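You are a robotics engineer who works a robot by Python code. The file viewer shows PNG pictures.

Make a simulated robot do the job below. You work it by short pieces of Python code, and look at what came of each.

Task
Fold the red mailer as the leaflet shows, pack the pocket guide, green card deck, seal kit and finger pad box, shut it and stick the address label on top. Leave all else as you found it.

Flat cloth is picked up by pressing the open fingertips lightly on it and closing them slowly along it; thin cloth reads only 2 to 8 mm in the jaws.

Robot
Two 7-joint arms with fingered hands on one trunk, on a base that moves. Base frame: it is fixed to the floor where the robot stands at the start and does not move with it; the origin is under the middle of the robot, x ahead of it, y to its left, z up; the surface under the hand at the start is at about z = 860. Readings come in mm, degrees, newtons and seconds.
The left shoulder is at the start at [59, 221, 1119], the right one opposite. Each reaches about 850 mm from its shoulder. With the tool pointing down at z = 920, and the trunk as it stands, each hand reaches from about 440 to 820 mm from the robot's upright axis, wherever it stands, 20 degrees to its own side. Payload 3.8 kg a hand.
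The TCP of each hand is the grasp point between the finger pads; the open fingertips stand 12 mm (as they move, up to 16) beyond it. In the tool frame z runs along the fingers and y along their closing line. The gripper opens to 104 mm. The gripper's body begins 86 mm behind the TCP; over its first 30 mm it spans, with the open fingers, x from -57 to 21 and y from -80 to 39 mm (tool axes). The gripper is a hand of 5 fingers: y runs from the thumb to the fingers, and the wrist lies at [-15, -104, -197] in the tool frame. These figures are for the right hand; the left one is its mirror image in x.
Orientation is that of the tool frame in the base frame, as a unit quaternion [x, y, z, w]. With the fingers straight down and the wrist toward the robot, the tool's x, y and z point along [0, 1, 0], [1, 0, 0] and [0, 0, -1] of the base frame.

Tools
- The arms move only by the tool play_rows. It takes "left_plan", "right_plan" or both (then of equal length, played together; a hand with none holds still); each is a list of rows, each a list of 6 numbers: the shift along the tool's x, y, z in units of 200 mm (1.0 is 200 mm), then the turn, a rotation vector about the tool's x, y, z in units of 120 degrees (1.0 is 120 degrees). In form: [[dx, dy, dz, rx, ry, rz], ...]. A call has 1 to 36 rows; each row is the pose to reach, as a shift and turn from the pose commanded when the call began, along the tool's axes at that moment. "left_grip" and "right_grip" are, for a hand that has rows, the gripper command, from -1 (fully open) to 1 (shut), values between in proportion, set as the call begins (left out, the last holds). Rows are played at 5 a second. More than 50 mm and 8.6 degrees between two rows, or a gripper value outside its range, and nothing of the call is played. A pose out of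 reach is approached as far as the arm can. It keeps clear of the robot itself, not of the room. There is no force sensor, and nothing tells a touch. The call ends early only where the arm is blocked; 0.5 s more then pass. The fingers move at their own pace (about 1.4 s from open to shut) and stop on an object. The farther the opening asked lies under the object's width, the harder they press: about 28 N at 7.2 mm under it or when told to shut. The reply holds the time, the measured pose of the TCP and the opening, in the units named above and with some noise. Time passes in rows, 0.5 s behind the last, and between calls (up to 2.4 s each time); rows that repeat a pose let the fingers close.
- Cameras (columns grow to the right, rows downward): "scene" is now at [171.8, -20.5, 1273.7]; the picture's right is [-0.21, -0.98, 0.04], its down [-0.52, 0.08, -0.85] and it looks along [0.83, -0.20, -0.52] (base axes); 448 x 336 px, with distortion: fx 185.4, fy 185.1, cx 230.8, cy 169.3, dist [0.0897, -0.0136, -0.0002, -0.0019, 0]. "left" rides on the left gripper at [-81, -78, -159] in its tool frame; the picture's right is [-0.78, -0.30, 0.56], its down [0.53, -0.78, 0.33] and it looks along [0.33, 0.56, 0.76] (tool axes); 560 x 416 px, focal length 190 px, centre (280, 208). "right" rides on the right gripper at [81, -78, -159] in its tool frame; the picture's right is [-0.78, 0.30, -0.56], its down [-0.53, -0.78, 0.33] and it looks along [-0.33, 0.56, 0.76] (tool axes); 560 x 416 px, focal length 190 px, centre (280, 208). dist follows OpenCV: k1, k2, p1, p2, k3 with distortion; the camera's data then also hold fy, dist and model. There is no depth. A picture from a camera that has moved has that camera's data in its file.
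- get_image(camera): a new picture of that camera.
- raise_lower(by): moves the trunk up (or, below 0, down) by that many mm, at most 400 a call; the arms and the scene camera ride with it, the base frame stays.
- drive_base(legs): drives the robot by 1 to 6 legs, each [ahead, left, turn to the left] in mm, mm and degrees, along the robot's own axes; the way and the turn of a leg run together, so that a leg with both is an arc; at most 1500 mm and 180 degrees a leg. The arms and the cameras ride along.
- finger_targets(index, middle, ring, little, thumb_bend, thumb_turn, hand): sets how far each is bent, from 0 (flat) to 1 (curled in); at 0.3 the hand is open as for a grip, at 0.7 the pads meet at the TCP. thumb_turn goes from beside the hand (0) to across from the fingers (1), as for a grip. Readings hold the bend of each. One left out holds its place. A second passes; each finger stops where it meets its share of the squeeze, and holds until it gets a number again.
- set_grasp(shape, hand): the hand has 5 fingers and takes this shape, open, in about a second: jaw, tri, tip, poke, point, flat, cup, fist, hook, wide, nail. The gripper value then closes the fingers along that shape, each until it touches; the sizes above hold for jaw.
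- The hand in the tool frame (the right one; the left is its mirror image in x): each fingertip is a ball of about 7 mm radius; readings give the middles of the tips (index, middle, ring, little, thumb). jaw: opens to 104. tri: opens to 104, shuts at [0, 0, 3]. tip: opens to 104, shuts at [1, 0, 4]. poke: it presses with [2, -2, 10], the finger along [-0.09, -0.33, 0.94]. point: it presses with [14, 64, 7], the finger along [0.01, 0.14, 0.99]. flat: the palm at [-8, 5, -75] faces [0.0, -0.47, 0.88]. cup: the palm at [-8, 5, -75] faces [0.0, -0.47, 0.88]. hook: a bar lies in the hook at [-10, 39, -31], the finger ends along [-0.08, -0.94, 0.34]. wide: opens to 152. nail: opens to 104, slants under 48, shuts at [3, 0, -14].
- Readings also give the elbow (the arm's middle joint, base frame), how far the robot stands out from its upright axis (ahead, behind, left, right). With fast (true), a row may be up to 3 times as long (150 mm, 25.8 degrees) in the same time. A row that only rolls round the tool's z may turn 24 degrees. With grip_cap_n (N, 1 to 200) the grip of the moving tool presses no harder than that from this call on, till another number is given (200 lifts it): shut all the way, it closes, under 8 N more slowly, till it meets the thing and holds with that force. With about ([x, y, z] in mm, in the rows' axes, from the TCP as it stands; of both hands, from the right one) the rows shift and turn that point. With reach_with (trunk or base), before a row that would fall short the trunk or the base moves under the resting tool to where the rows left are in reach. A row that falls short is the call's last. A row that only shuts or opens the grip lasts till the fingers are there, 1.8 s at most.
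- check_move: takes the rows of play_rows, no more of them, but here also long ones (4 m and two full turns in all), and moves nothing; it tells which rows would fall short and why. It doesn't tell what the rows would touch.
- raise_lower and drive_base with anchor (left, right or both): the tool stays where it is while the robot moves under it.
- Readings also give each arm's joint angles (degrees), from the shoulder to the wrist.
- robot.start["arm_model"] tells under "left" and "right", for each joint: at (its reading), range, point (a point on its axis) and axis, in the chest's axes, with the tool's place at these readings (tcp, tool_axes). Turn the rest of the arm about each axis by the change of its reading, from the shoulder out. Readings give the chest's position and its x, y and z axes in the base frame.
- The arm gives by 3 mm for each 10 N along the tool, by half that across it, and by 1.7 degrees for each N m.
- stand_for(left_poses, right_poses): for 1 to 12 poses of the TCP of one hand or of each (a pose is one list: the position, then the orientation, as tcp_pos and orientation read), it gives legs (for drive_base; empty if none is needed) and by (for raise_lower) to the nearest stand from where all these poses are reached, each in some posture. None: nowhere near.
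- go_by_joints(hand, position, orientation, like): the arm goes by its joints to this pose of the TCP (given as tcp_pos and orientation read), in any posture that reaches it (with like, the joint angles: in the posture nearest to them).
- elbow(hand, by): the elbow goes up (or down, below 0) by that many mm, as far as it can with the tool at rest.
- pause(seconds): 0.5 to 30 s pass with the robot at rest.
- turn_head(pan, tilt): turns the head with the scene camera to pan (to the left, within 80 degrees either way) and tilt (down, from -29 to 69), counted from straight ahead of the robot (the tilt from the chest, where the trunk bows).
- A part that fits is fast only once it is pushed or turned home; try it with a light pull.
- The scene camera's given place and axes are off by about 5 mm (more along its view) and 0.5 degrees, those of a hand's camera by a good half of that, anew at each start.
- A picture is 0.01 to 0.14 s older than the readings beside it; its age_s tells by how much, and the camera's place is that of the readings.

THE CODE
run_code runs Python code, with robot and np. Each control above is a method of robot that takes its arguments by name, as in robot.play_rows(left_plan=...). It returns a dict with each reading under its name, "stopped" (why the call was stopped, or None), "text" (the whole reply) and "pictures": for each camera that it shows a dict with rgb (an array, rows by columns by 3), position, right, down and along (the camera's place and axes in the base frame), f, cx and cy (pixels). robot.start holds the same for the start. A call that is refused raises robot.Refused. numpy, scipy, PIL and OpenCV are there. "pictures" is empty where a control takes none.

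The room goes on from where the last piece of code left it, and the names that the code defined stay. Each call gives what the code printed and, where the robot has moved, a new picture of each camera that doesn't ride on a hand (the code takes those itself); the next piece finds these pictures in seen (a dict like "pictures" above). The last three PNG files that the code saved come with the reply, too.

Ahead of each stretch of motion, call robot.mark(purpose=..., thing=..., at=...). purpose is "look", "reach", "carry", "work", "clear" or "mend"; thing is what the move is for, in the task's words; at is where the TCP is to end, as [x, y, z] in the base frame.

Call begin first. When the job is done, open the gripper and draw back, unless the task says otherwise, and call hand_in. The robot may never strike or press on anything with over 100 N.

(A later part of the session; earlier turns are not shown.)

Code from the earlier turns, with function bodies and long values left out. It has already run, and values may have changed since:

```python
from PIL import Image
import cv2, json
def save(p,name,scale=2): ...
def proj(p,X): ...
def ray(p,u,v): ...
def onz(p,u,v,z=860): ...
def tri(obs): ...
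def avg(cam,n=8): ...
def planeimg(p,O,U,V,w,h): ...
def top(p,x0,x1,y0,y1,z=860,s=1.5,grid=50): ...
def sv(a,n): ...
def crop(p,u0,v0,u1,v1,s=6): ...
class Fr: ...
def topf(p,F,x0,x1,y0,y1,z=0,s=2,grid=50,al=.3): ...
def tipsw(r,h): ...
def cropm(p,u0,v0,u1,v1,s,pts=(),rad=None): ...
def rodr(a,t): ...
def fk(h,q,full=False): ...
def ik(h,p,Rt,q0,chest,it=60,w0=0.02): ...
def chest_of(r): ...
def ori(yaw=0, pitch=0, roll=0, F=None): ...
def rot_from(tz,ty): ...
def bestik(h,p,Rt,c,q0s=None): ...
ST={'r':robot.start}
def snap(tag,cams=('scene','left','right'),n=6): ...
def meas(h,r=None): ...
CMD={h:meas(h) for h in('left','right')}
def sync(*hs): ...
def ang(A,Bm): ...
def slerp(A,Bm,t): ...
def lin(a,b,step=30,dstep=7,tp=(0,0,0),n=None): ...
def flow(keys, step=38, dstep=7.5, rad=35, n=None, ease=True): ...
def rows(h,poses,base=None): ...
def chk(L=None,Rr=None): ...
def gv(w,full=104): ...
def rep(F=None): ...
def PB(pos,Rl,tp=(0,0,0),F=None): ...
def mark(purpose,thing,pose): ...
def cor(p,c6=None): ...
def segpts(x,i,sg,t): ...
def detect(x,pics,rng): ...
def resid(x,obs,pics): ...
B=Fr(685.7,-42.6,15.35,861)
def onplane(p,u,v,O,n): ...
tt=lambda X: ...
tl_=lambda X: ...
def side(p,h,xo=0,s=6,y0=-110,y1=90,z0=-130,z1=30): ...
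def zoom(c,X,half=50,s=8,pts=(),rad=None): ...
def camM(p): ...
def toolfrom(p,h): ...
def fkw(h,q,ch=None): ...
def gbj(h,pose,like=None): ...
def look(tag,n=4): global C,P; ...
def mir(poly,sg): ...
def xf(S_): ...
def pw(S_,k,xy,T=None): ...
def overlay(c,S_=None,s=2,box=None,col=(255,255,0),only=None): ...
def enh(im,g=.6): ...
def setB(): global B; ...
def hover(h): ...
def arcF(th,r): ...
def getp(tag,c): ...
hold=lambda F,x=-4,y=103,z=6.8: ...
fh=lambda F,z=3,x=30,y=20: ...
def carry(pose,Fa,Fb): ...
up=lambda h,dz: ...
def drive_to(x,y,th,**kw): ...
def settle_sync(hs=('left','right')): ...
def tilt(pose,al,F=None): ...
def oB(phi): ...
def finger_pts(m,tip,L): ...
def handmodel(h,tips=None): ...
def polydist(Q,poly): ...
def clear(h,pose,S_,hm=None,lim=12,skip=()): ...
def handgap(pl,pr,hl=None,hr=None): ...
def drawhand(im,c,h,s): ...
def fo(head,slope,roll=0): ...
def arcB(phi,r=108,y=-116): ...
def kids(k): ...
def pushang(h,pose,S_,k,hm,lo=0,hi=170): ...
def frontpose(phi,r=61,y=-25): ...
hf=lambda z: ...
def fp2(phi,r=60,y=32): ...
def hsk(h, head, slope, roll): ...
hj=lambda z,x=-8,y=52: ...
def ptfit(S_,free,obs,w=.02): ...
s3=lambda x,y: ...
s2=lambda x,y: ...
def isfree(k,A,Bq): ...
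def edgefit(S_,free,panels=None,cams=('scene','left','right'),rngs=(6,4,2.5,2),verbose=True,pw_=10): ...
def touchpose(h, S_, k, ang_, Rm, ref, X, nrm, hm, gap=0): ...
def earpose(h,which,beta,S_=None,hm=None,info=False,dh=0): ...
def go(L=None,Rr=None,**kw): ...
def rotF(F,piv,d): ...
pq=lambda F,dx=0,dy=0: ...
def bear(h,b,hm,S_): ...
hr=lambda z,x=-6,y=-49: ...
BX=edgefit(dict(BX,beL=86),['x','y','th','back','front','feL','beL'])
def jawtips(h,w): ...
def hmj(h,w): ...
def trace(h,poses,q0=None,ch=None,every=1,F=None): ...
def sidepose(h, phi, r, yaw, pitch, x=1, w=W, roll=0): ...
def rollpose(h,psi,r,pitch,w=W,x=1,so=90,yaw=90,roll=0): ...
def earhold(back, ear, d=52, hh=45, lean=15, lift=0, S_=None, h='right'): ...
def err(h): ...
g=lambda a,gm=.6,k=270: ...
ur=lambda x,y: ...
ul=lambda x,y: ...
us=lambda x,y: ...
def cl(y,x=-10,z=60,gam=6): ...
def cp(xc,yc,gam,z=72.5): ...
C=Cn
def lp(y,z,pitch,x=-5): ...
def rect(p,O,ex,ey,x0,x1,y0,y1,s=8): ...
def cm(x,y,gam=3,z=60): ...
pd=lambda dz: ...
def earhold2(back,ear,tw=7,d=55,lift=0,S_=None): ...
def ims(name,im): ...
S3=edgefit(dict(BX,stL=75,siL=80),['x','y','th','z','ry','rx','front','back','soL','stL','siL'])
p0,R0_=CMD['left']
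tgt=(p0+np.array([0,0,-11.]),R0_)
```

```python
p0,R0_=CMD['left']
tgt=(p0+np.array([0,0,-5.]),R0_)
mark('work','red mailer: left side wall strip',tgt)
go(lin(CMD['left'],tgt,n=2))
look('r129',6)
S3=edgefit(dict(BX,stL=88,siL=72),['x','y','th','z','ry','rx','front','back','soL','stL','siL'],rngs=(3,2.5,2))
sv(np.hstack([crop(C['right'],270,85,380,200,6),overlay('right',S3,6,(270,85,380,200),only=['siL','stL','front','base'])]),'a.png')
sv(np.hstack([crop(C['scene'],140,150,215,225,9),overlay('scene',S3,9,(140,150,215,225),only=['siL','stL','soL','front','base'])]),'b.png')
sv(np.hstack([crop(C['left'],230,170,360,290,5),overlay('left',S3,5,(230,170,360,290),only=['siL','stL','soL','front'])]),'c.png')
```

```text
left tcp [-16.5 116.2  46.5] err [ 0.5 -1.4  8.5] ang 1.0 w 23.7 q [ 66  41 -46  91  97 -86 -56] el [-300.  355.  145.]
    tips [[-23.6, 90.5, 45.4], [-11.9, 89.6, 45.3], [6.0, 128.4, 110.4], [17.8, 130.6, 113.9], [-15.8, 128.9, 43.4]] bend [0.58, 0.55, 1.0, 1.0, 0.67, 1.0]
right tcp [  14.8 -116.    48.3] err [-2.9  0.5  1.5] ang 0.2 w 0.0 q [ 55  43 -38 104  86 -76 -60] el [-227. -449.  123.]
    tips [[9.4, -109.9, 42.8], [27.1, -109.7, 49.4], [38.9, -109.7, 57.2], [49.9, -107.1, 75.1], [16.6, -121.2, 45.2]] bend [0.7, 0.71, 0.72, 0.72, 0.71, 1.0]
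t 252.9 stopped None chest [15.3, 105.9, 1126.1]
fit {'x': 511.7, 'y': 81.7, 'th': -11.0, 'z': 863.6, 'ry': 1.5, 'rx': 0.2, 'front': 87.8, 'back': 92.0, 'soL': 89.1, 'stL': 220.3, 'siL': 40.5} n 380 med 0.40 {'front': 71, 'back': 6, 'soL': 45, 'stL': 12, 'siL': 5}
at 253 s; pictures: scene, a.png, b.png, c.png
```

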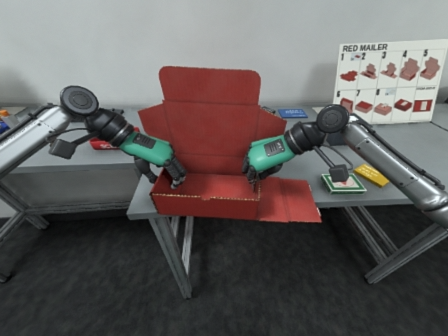

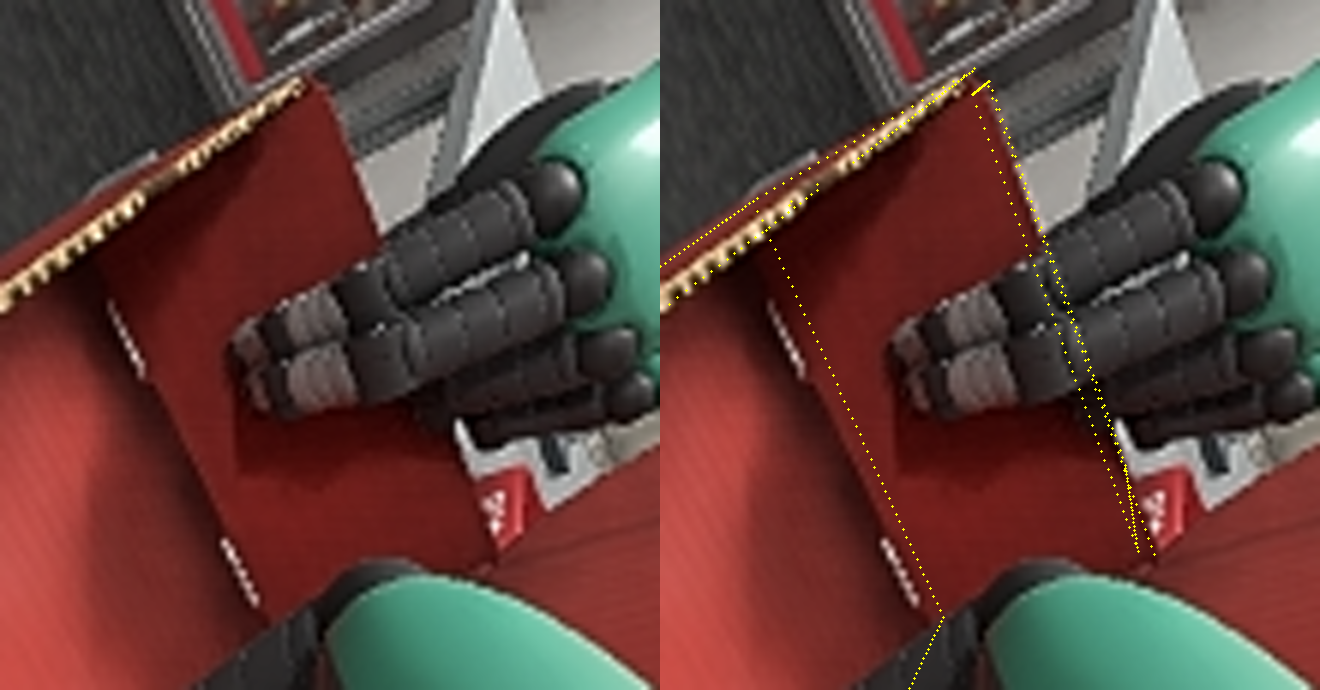

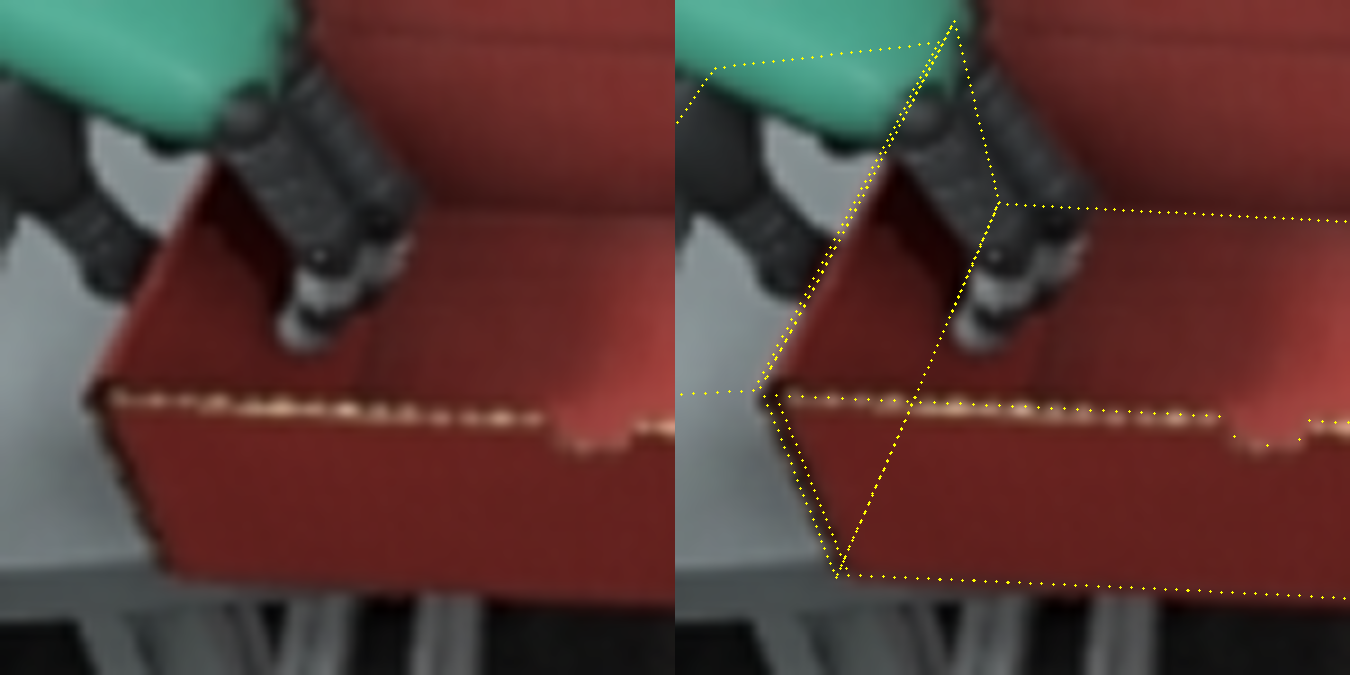

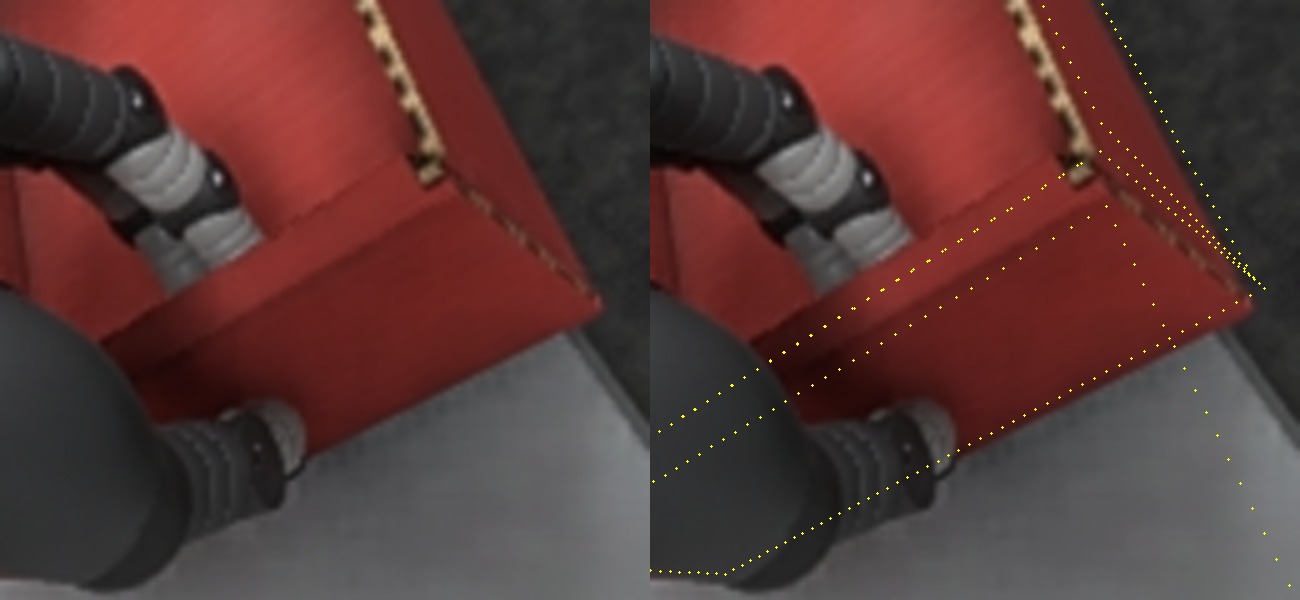

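```python
r=robot.pause(seconds=4); ST['r']=r
p0,R0_=CMD['left']
tgt=(p0+np.array([0,0,14.]),R0_)
mark('work','red mailer: left inner panel',tgt)
go(lin(CMD['left'],tgt,n=3))
r=robot.finger_targets(index=.71,middle=.71,hand='left'); ST['r']=r; rep()
look('r130',6)
sv(crop(C['right'],270,85,380,200,7),'a.png'); sv(crop(C['scene'],140,150,215,225,9),'b.png'); sv(crop(C['left'],230,170,360,290,6),'c.png')
```

```text
left tcp [-16.4 118.1  55.2] err [0.7 0.5 3.2] ang 0.3 w 25.9 q [ 67  41 -45  90  97 -88 -55] el [-296.  351.  150.]
    tips [[-23.4, 92.4, 54.2], [-11.8, 91.4, 53.9], [7.0, 130.0, 117.8], [18.6, 131.7, 122.1], [-16.4, 133.1, 52.5]] bend [0.57, 0.55, 1.0, 1.0, 0.62, 1.0]
right tcp [  16.9 -115.4   47.5] err [-0.8  1.1  0.7] ang 0.2 w 0.0 q [ 56  43 -38 105  87 -76 -60] el [-227. -452.  119.]
    tips [[10.1, -108.7, 41.6], [25.9, -108.7, 45.9], [42.5, -108.3, 56.2], [52.0, -106.5, 74.2], [18.8, -120.6, 44.4]] bend [0.7, 0.7, 0.71, 0.72, 0.71, 1.0]
t 258.0 stopped None chest [16.5, 103.6, 1125.0]
left tcp [-17.  116.9  54.5] err [ 0.1 -0.7  2.5] ang 0.2 w 15.4 q [ 67  41 -45  90  97 -88 -55] el [-294.  355.  147.]
    tips [[-23.6, 100.9, 50.8], [-3.1, 104.5, 48.9], [6.8, 129.6, 116.6], [18.0, 130.6, 121.4], [-15.9, 130.2, 51.7]] bend [0.64, 0.64, 1.0, 1.0, 0.66, 1.0]
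right tcp [  16.5 -115.2   47.5] err [-1.1  1.2  0.7] ang 0.2 w 0.0 q [ 56  43 -38 104  87 -76 -60] el [-227. -452.  119.]
    tips [[9.8, -109.1, 41.5], [25.6, -108.5, 45.9], [42.1, -108.1, 56.1], [51.7, -106.3, 74.2], [17.5, -120.8, 43.4]] bend [0.7, 0.7, 0.72, 0.72, 0.7, 1.0]
t 259.5 stopped None chest [16.3, 103.6, 1125.1]
at 260 s; pictures: scene, a.png, b.png, c.png
```

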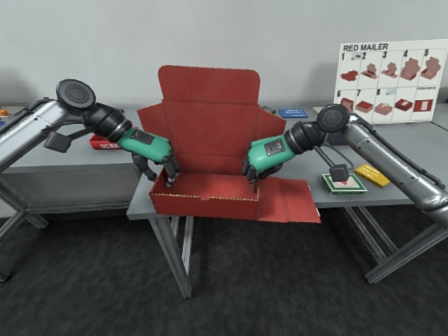

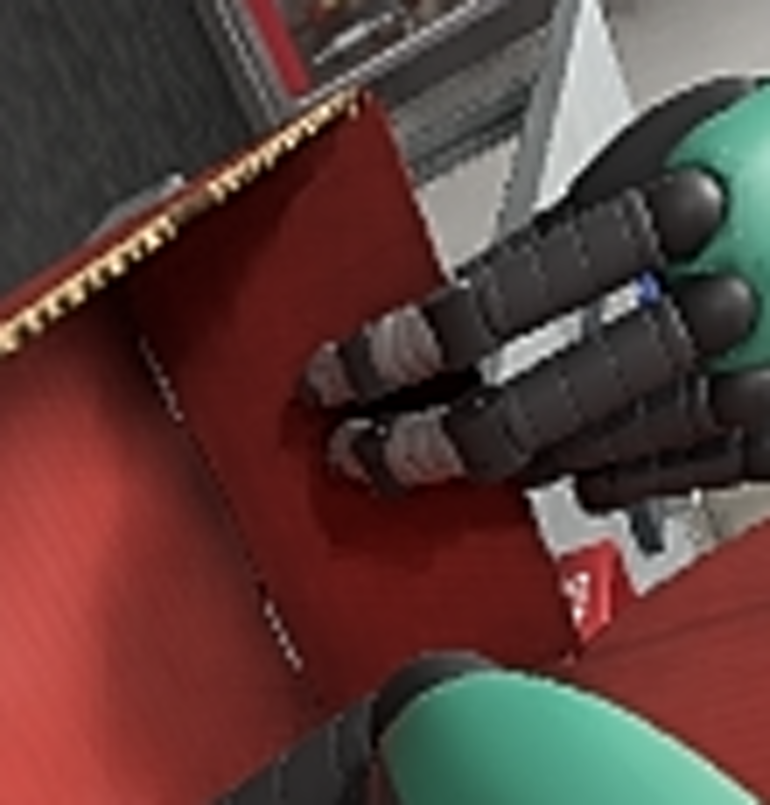

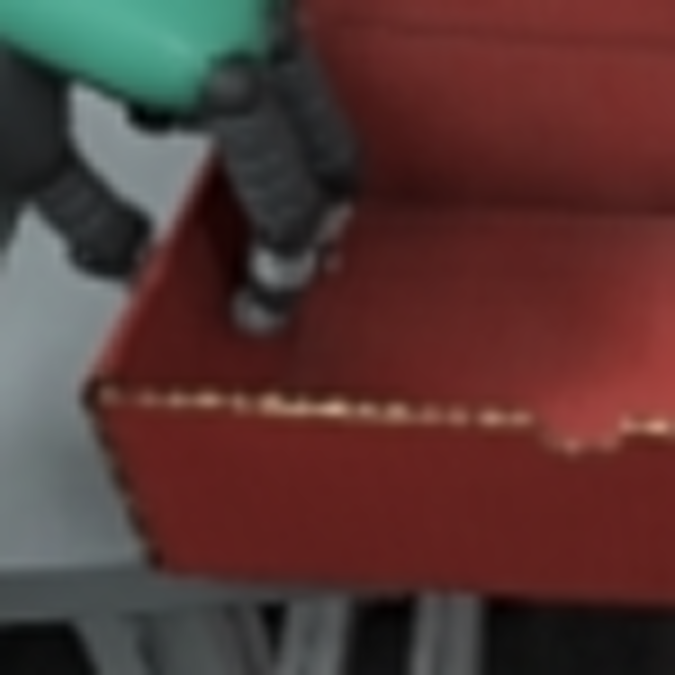

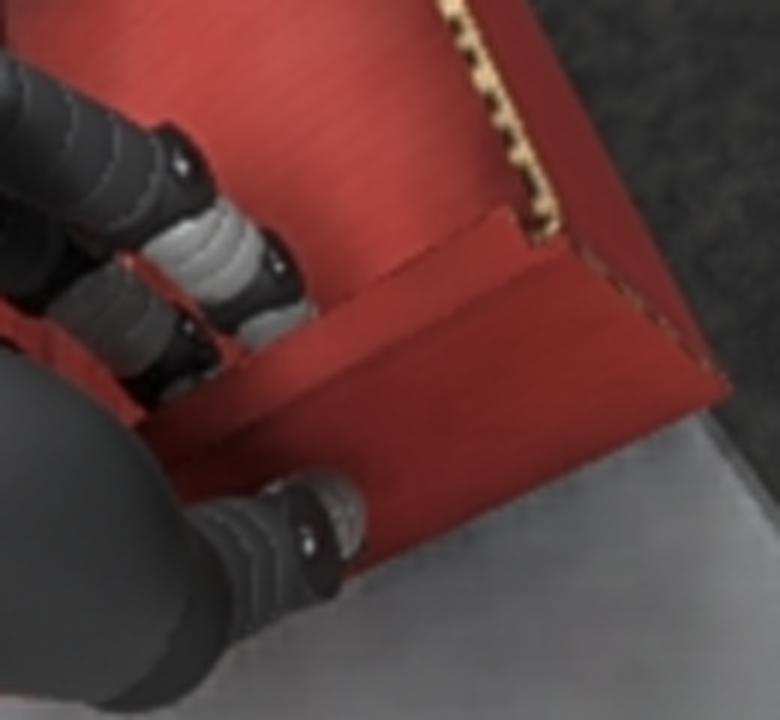

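```python
look('r131',10)
S3=edgefit(dict(BX,stL=85,siL=95),['x','y','th','z','ry','rx','front','back','soL'],panels=['base','front','back','soL','lid','soR','siR','feR','tuck','duL'])
def marks(c,box,s,pts,col=(0,255,255)):
    im=crop(C[c],*box,s).copy()
    for u,v in (proj(C[c],np.array(pts))-box[:2]+.5)*s:
        cv2.circle(im,(int(u),int(v)),1,col,-1)
    return im
pts=[pw(S3,'base',np.array([x,y,1.5])) for y in (90,100,112.3) for x in np.r_[np.linspace(-55,-26,6),np.linspace(26,55,6)]]
bx=(275,110,335,195)
sv(np.hstack([g(crop(C['right'],*bx,11),.7),marks('right',bx,11,pts)]),'a.png')
bx=(150,160,200,205)
sv(np.hstack([g(crop(C['scene'],*bx,14),.7),marks('scene',bx,14,pts)]),'b.png')
```

```text
fit {'x': 514.3, 'y': 83.3, 'th': -12.0, 'z': 862.5, 'ry': 0.8, 'rx': -0.3, 'front': 88.8, 'back': 91.4, 'soL': 90.3} n 353 med 0.35 {'front': 84, 'back': 6, 'soL': 44}
at 260 s; pictures: a.png, b.png
```

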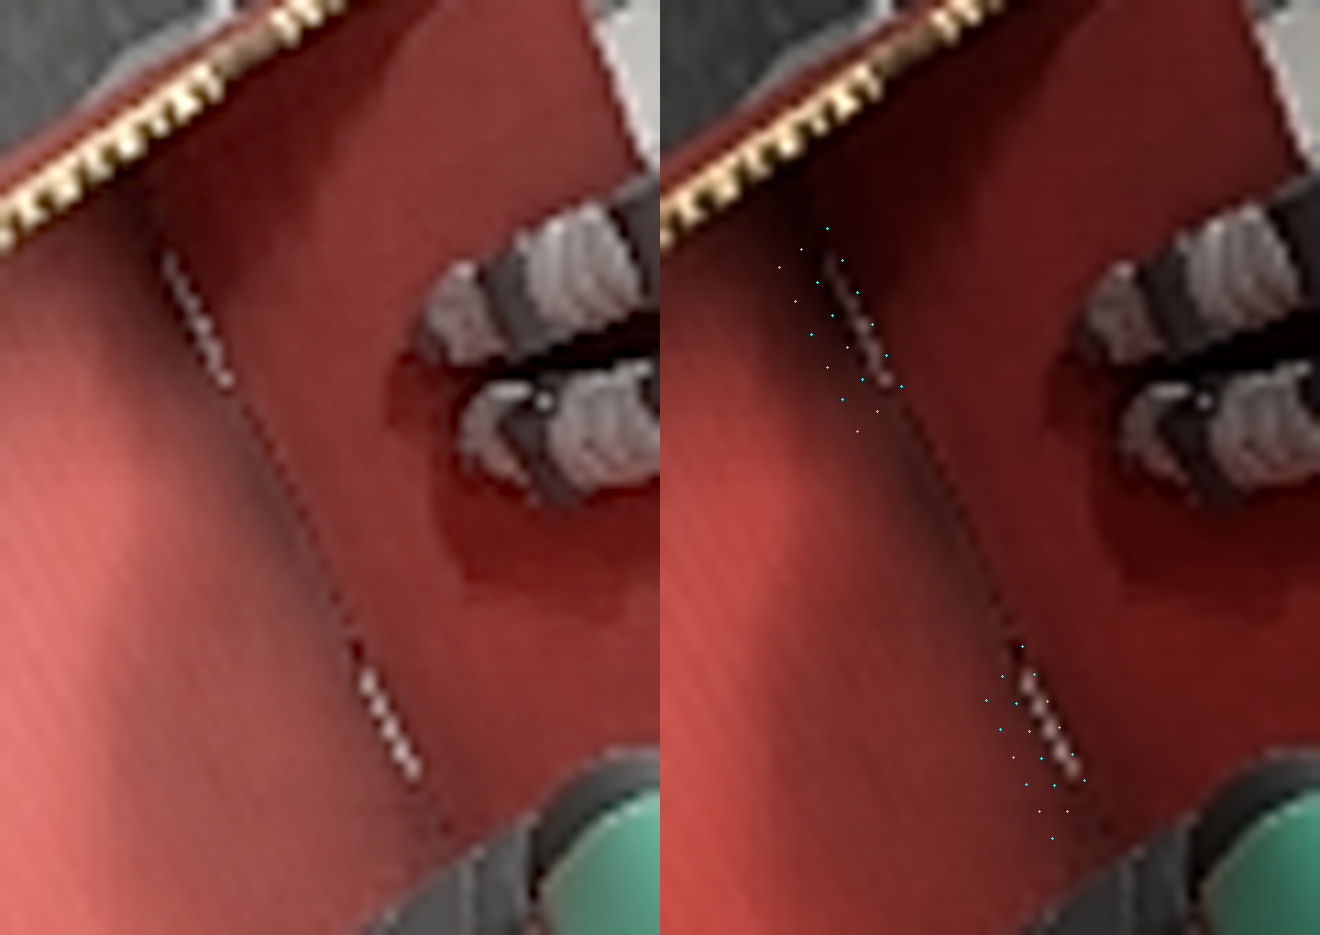

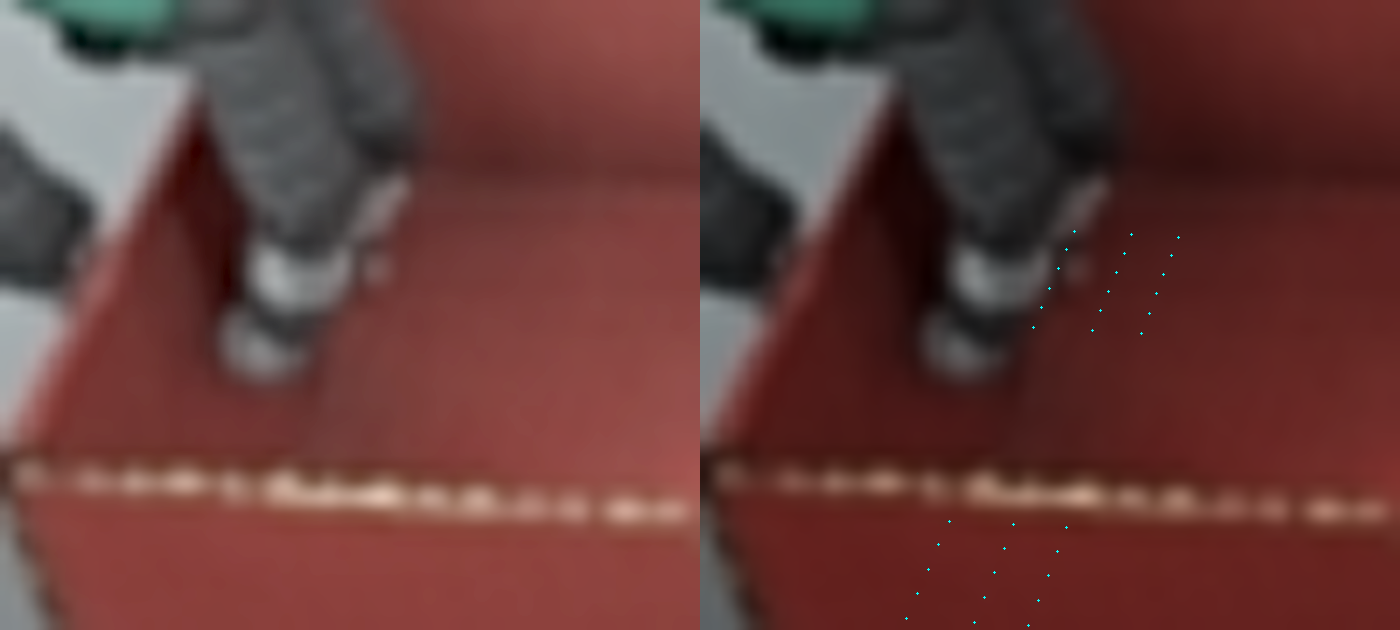

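```python
mark('work','red mailer: left inner panel',CMD['left'])
r=robot.finger_targets(index=.75,middle=.75,thumb_bend=.70,hand='left'); ST['r']=r; rep()
def tabview(tag,n=10):
    global S3
    look(tag,n)
    S3=edgefit(dict(BX,stL=85,siL=95),['x','y','th','z','ry','rx','front','back','soL'],panels=['base','front','back','soL','lid','soR','siR','feR','tuck','duL'])
    pts=[pw(S3,'base',np.array([x,y,1.5])) for y in (90,100,112.3) for x in np.r_[np.linspace(-55,-26,6),np.linspace(26,55,6)]]
    bx=(275,110,335,195)
    sv(np.hstack([g(crop(C['right'],*bx,11),.7),marks('right',bx,11,pts)]),'a.png')
    bx=(150,160,200,205)
    sv(np.hstack([g(crop(C['scene'],*bx,14),.7),marks('scene',bx,14,pts)]),'b.png')
    sv(crop(C['left'],230,170,360,290,6),'c.png')
tabview('r132')
```

```text
left tcp [-16.7 116.7  54.4] err [ 0.3 -0.9  2.4] ang 0.3 w 5.5 q [ 67  41 -46  90  97 -88 -54] el [-294.  355.  147.]
    tips [[-24.0, 109.7, 53.6], [-5.5, 109.2, 49.5], [7.2, 129.2, 116.5], [18.4, 130.2, 121.3], [-16.9, 127.6, 49.4]] bend [0.71, 0.68, 1.0, 1.0, 0.7, 1.0]
right tcp [  16.8 -115.5   47.4] err [-0.8  1.   0.6] ang 0.2 w 0.0 q [ 56  43 -38 104  87 -76 -60] el [-227. -452.  119.]
    tips [[10.1, -109.3, 41.4], [25.8, -108.8, 45.8], [42.4, -108.4, 56.1], [52.0, -106.6, 74.1], [17.8, -121.1, 43.3]] bend [0.7, 0.7, 0.72, 0.72, 0.7, 1.0]
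t 260.8 stopped None chest [16.5, 103.5, 1125.1]
fit {'x': 513.8, 'y': 82.4, 'th': -11.9, 'z': 861.7, 'ry': 0.2, 'rx': -0.4, 'front': 90.4, 'back': 91.0, 'soL': 90.3} n 388 med 0.42 {'front': 103, 'back': 5, 'soL': 52}
at 261 s; pictures: scene, a.png, b.png, c.png
```

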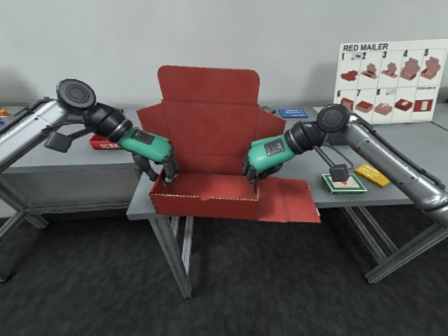

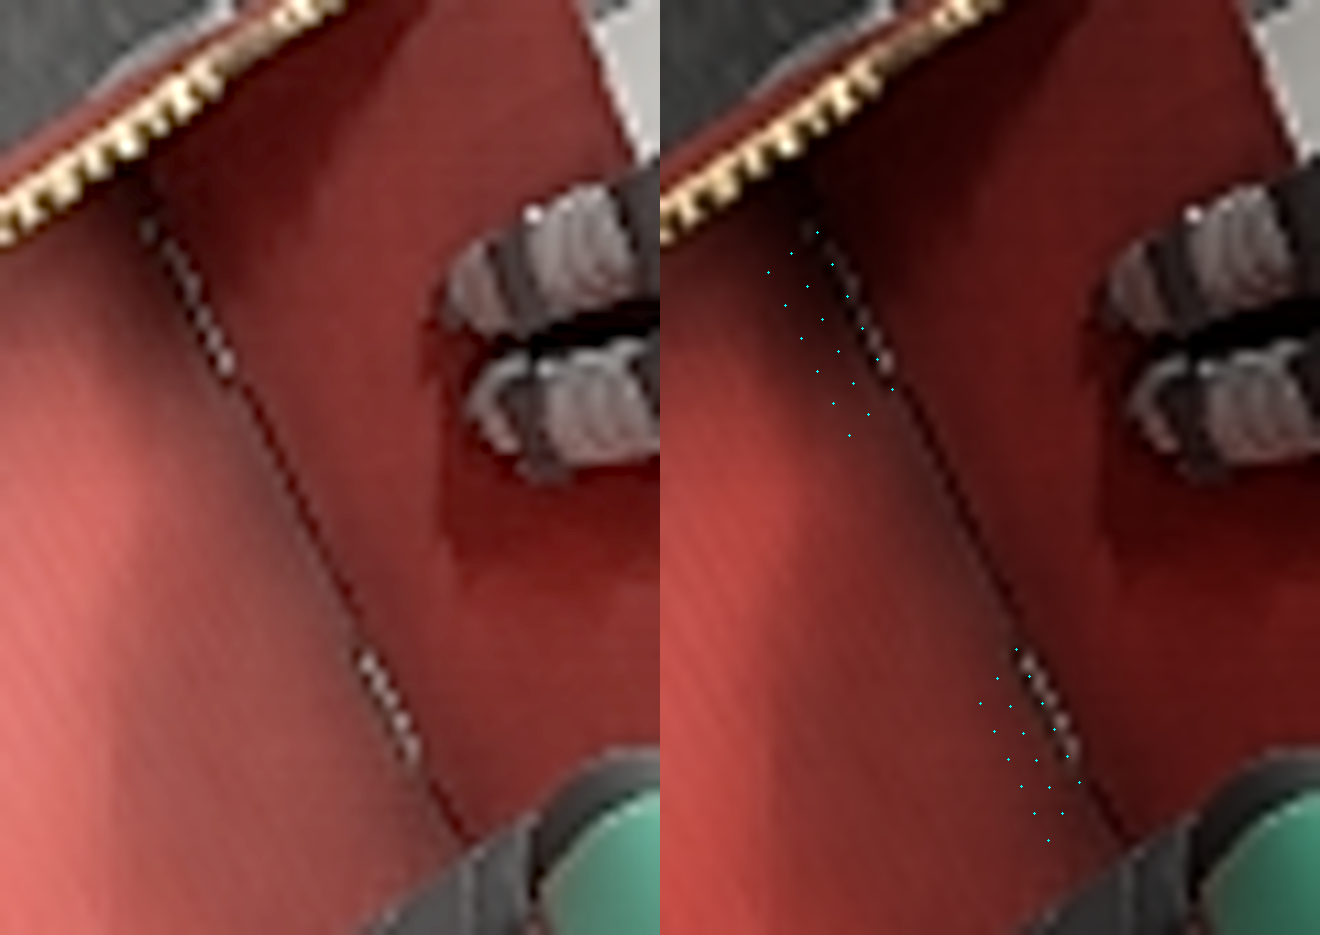

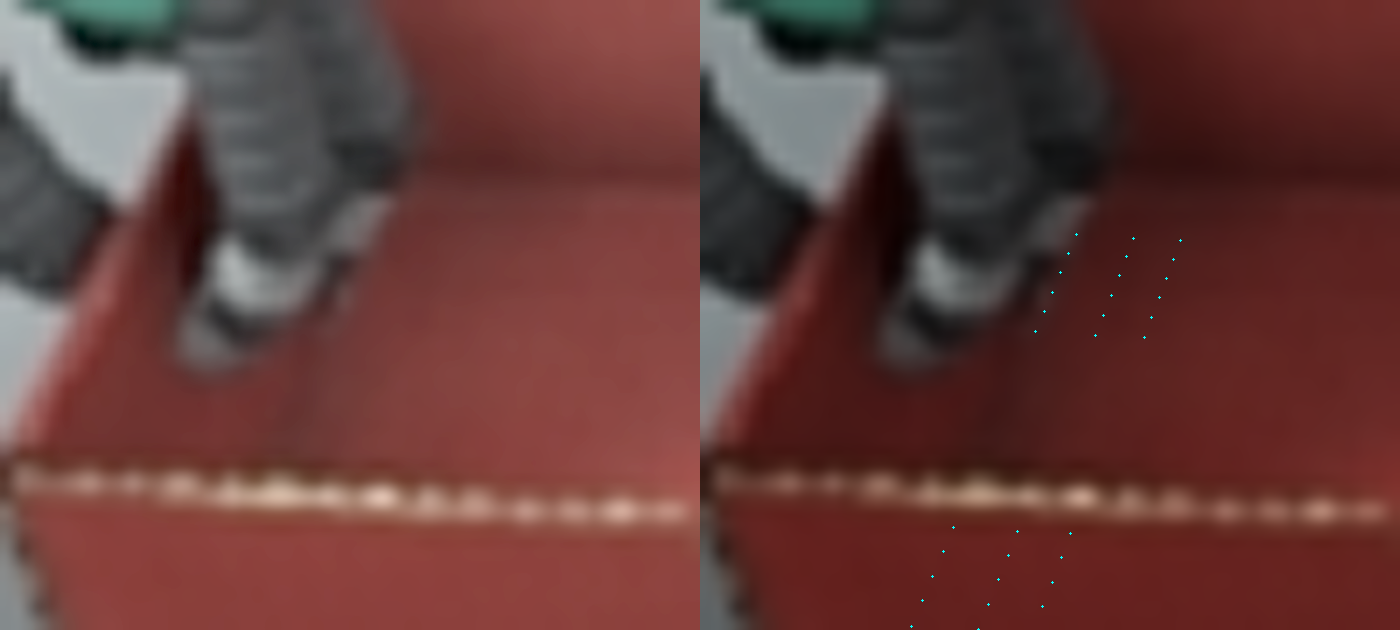

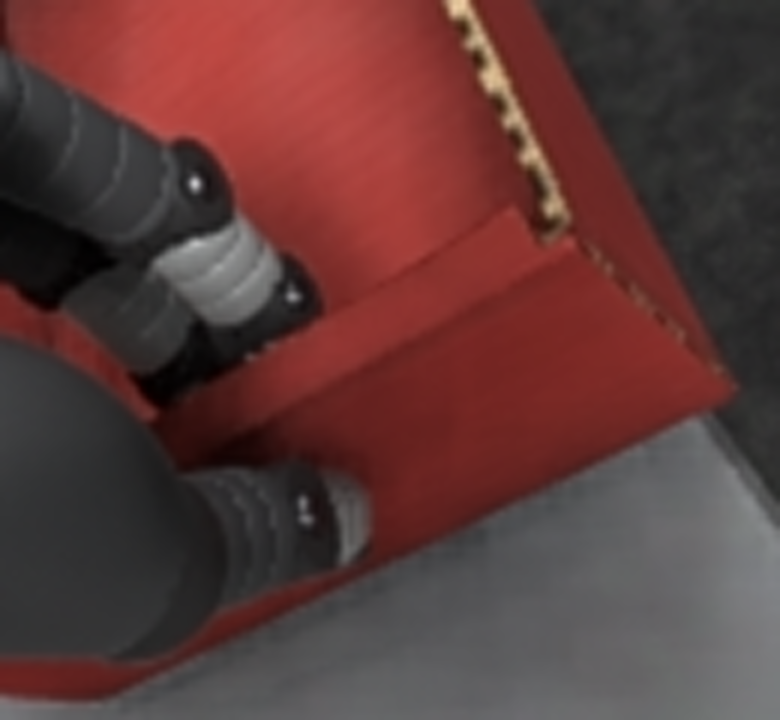

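```python
p0,R0_=CMD['left']
tgt=(p0+np.array([0,0,-16.]),R0_)
mark('work','red mailer: left inner panel tabs',tgt)
go(lin(CMD['left'],tgt,n=5))
tabview('r133')
```

```text
left tcp [-16.7 116.5  49.7] err [ 0.4 -1.1 13.7] ang 0.7 w 5.8 q [ 66  41 -45  90  97 -87 -55] el [-300.  353.  150.]
    tips [[-24.8, 112.6, 51.0], [-6.2, 111.1, 46.8], [6.5, 129.5, 112.0], [17.7, 130.5, 116.9], [-16.4, 129.8, 44.3]] bend [0.72, 0.71, 1.0, 1.0, 0.7, 1.0]
right tcp [  17.1 -117.1   48. ] err [-0.5 -0.6  1.2] ang 0.2 w 0.0 q [ 55  43 -38 104  87 -76 -60] el [-227. -452.  119.]
    tips [[10.6, -111.3, 42.5], [28.3, -110.2, 47.4], [41.8, -110.0, 56.6], [52.3, -108.2, 74.7], [19.1, -122.8, 44.7]] bend [0.7, 0.71, 0.72, 0.72, 0.7, 1.0]
t 262.1 stopped None chest [15.8, 102.6, 1126.3]
fit {'x': 513.8, 'y': 82.4, 'th': -12.0, 'z': 862.4, 'ry': 0.5, 'rx': -0.4, 'front': 88.7, 'back': 91.3, 'soL': 89.8} n 359 med 0.32 {'front': 80, 'back': 6, 'soL': 54}
at 262 s; pictures: scene, a.png, b.png, c.png
```

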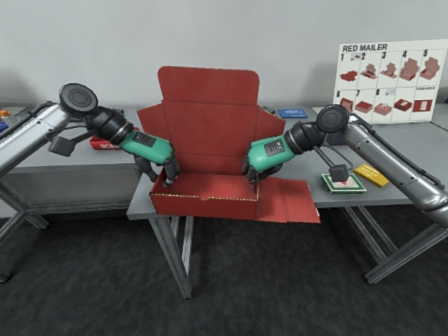

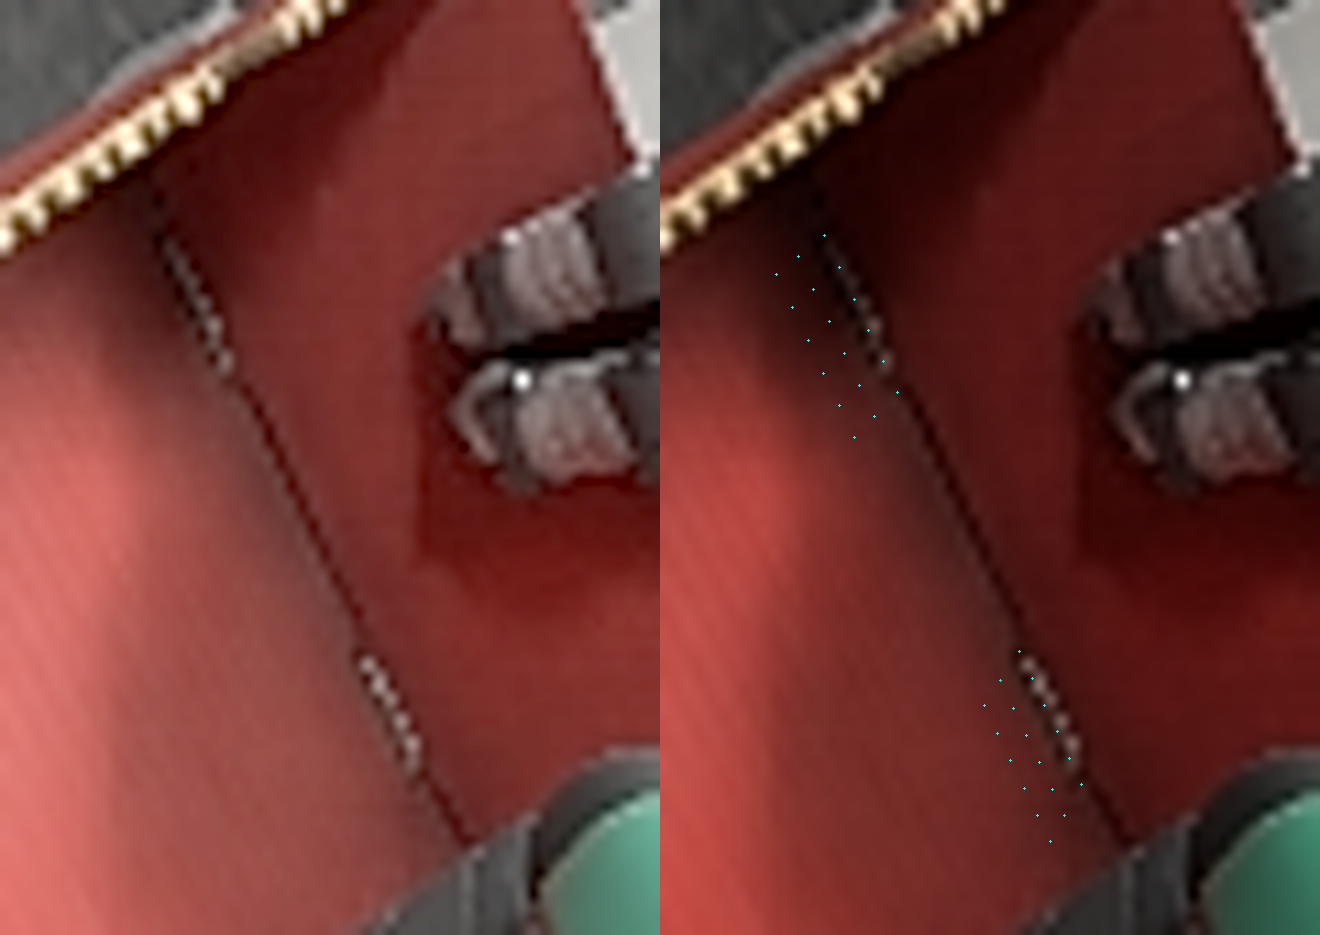

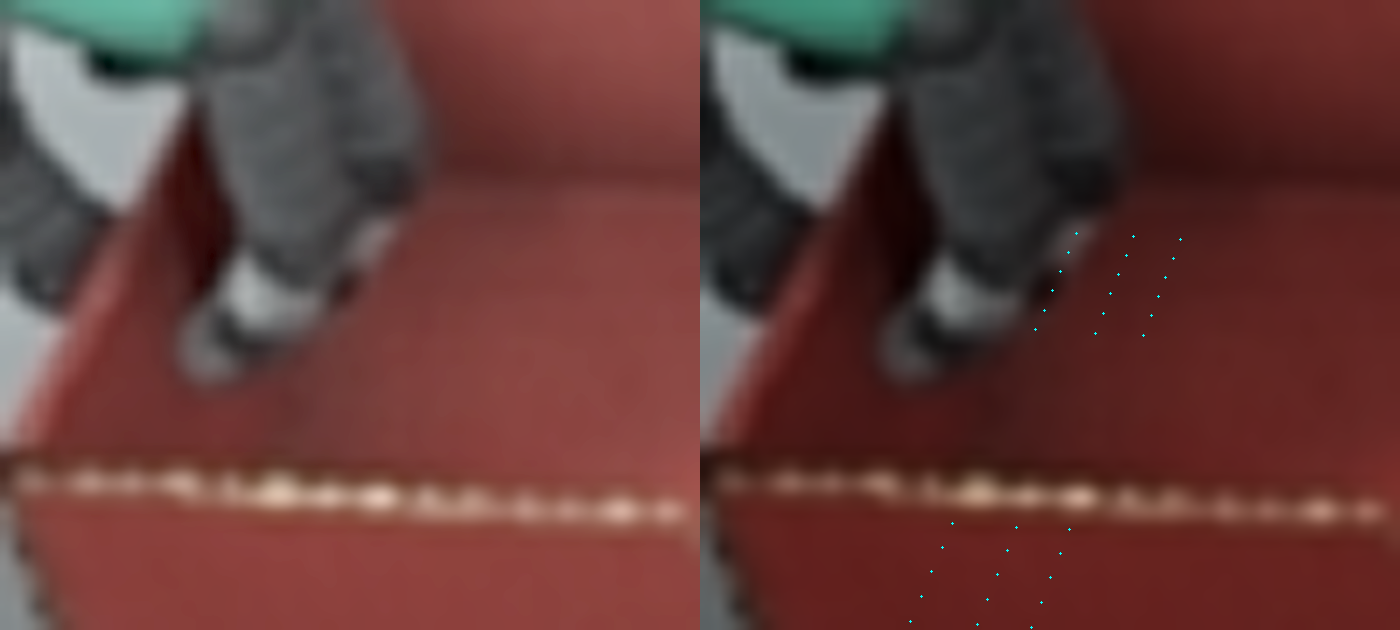

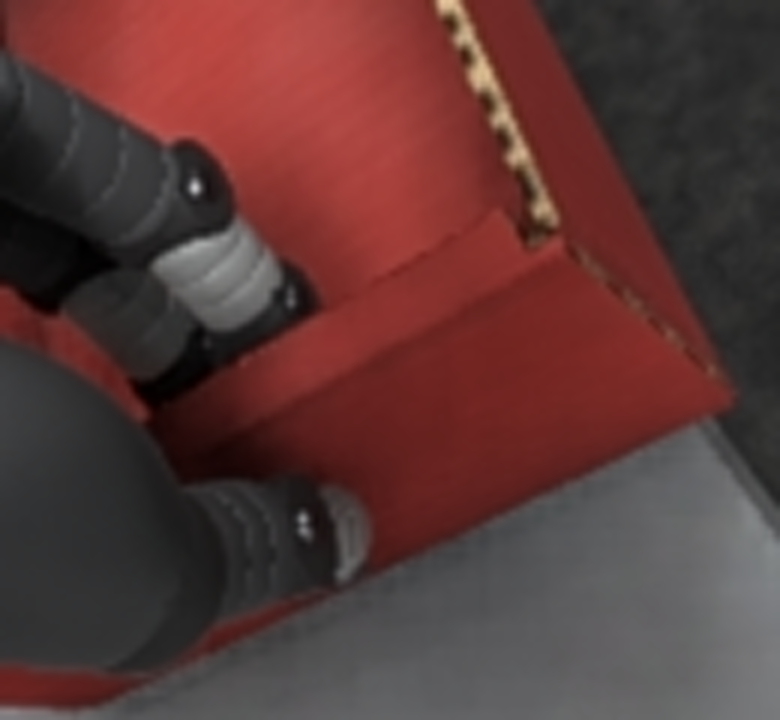

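```python
mark('work','red mailer: left inner panel tabs',CMD['left'])
r=robot.finger_targets(index=.685,middle=.68,hand='left'); ST['r']=r; rep()
tabview('r134')
```

```text
left tcp [-16.5 118.9  46.6] err [ 0.6  1.3 10.6] ang 1.4 w 10.5 q [ 66  41 -46  91  96 -87 -56] el [-299.  354.  144.]
    tips [[-24.4, 105.7, 45.2], [-5.9, 108.5, 43.1], [6.2, 130.8, 108.5], [17.1, 132.2, 114.3], [-16.1, 130.4, 43.4]] bend [0.68, 0.68, 0.99, 1.0, 0.68, 1.0]
right tcp [  15.6 -116.    48.4] err [-2.   0.4  1.6] ang 0.2 w 0.0 q [ 55  43 -38 104  87 -76 -60] el [-227. -452.  119.]
    tips [[9.2, -110.6, 42.9], [26.7, -109.2, 47.7], [39.5, -109.8, 58.1], [50.8, -107.1, 75.1], [17.2, -122.1, 44.6]] bend [0.7, 0.71, 0.72, 0.72, 0.7, 1.0]
t 263.1 stopped None chest [15.2, 104.8, 1126.4]
fit {'x': 512.5, 'y': 82.6, 'th': -12.0, 'z': 862.3, 'ry': 0.2, 'rx': -0.3, 'front': 90.5, 'back': 91.0, 'soL': 90.6} n 329 med 0.29 {'front': 80, 'back': 6, 'soL': 45}
at 263 s; pictures: scene, a.png, b.png, c.png
```

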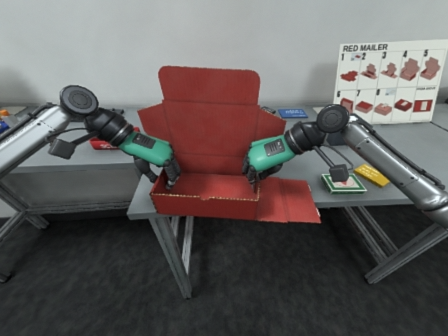

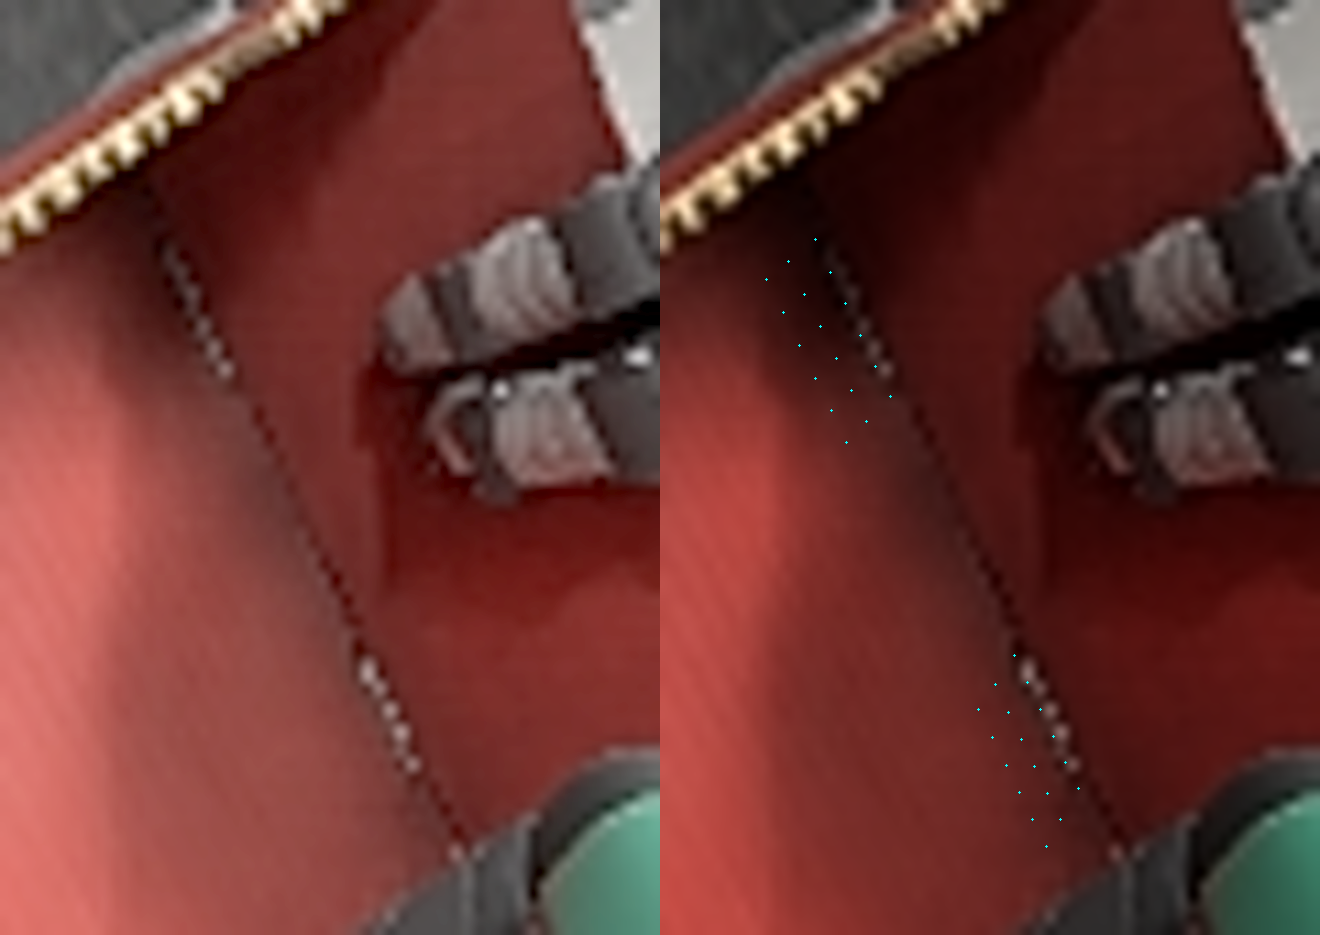

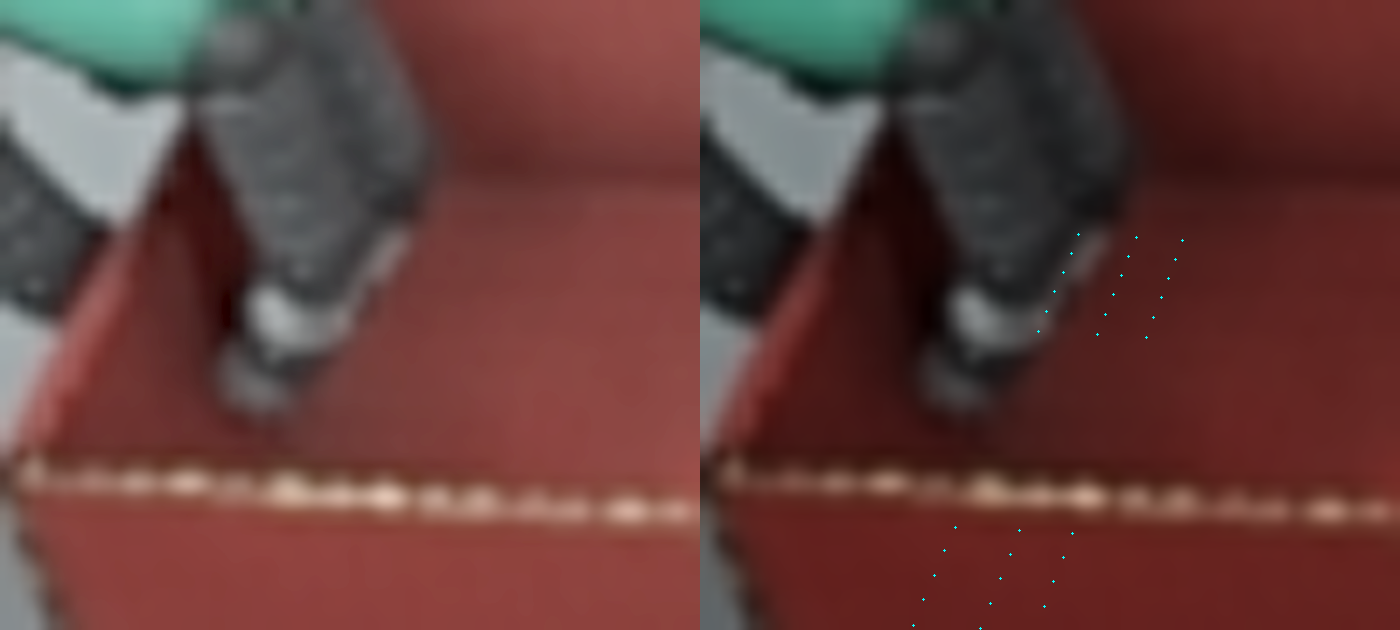

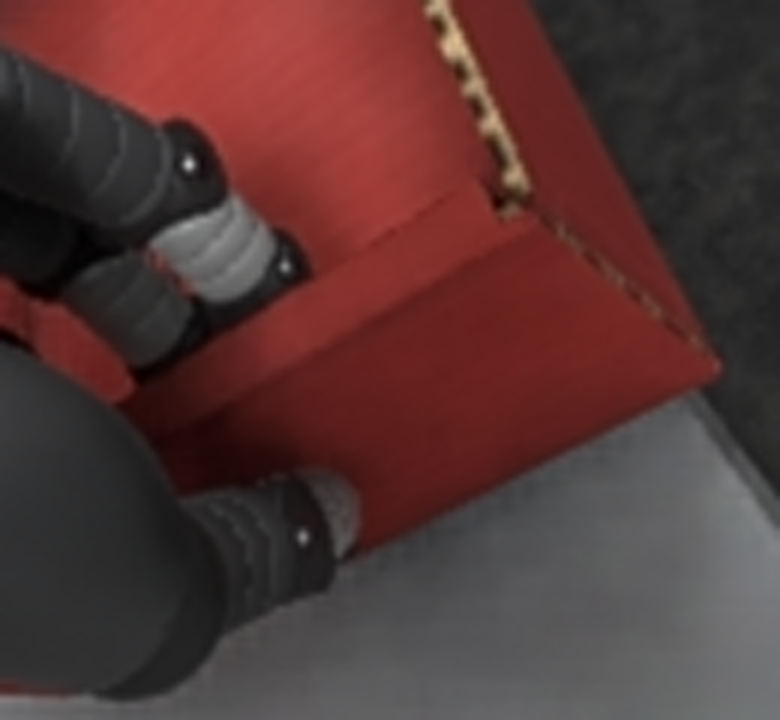

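```python
mark('work','red mailer: left inner panel tabs',CMD['left'])
r=robot.pause(seconds=6); ST['r']=r
r=robot.finger_targets(index=.52,middle=.52,hand='left'); ST['r']=r; rep()
tabview('r135')
```

```text
left tcp [-16.7 118.9  46.5] err [ 0.3  1.2 10.5] ang 1.4 w 23.2 q [ 66  42 -45  91  96 -86 -56] el [-298.  354.  148.]
    tips [[-21.4, 88.6, 43.4], [-5.8, 88.8, 45.9], [7.8, 132.1, 107.5], [17.9, 132.4, 114.1], [-16.2, 126.0, 44.4]] bend [0.52, 0.53, 0.99, 1.0, 0.7, 1.0]
right tcp [  16.1 -117.3   47.4] err [-1.5 -0.8  0.6] ang 0.3 w 0.0 q [ 55  43 -38 104  86 -76 -60] el [-226. -449.  120.]
    tips [[10.2, -111.0, 42.0], [27.8, -110.7, 48.2], [39.5, -111.2, 57.4], [51.3, -108.4, 74.1], [18.5, -122.0, 43.8]] bend [0.7, 0.71, 0.72, 0.72, 0.71, 1.0]
t 270.2 stopped None chest [15.5, 104.4, 1126.4]
fit {'x': 513.0, 'y': 79.1, 'th': -11.8, 'z': 861.8, 'ry': 0.2, 'rx': -0.3, 'front': 90.4, 'back': 91.0, 'soL': 90.2} n 336 med 0.34 {'front': 86, 'back': 6, 'soL': 49}
at 270 s; pictures: scene, a.png, b.png, c.png
```

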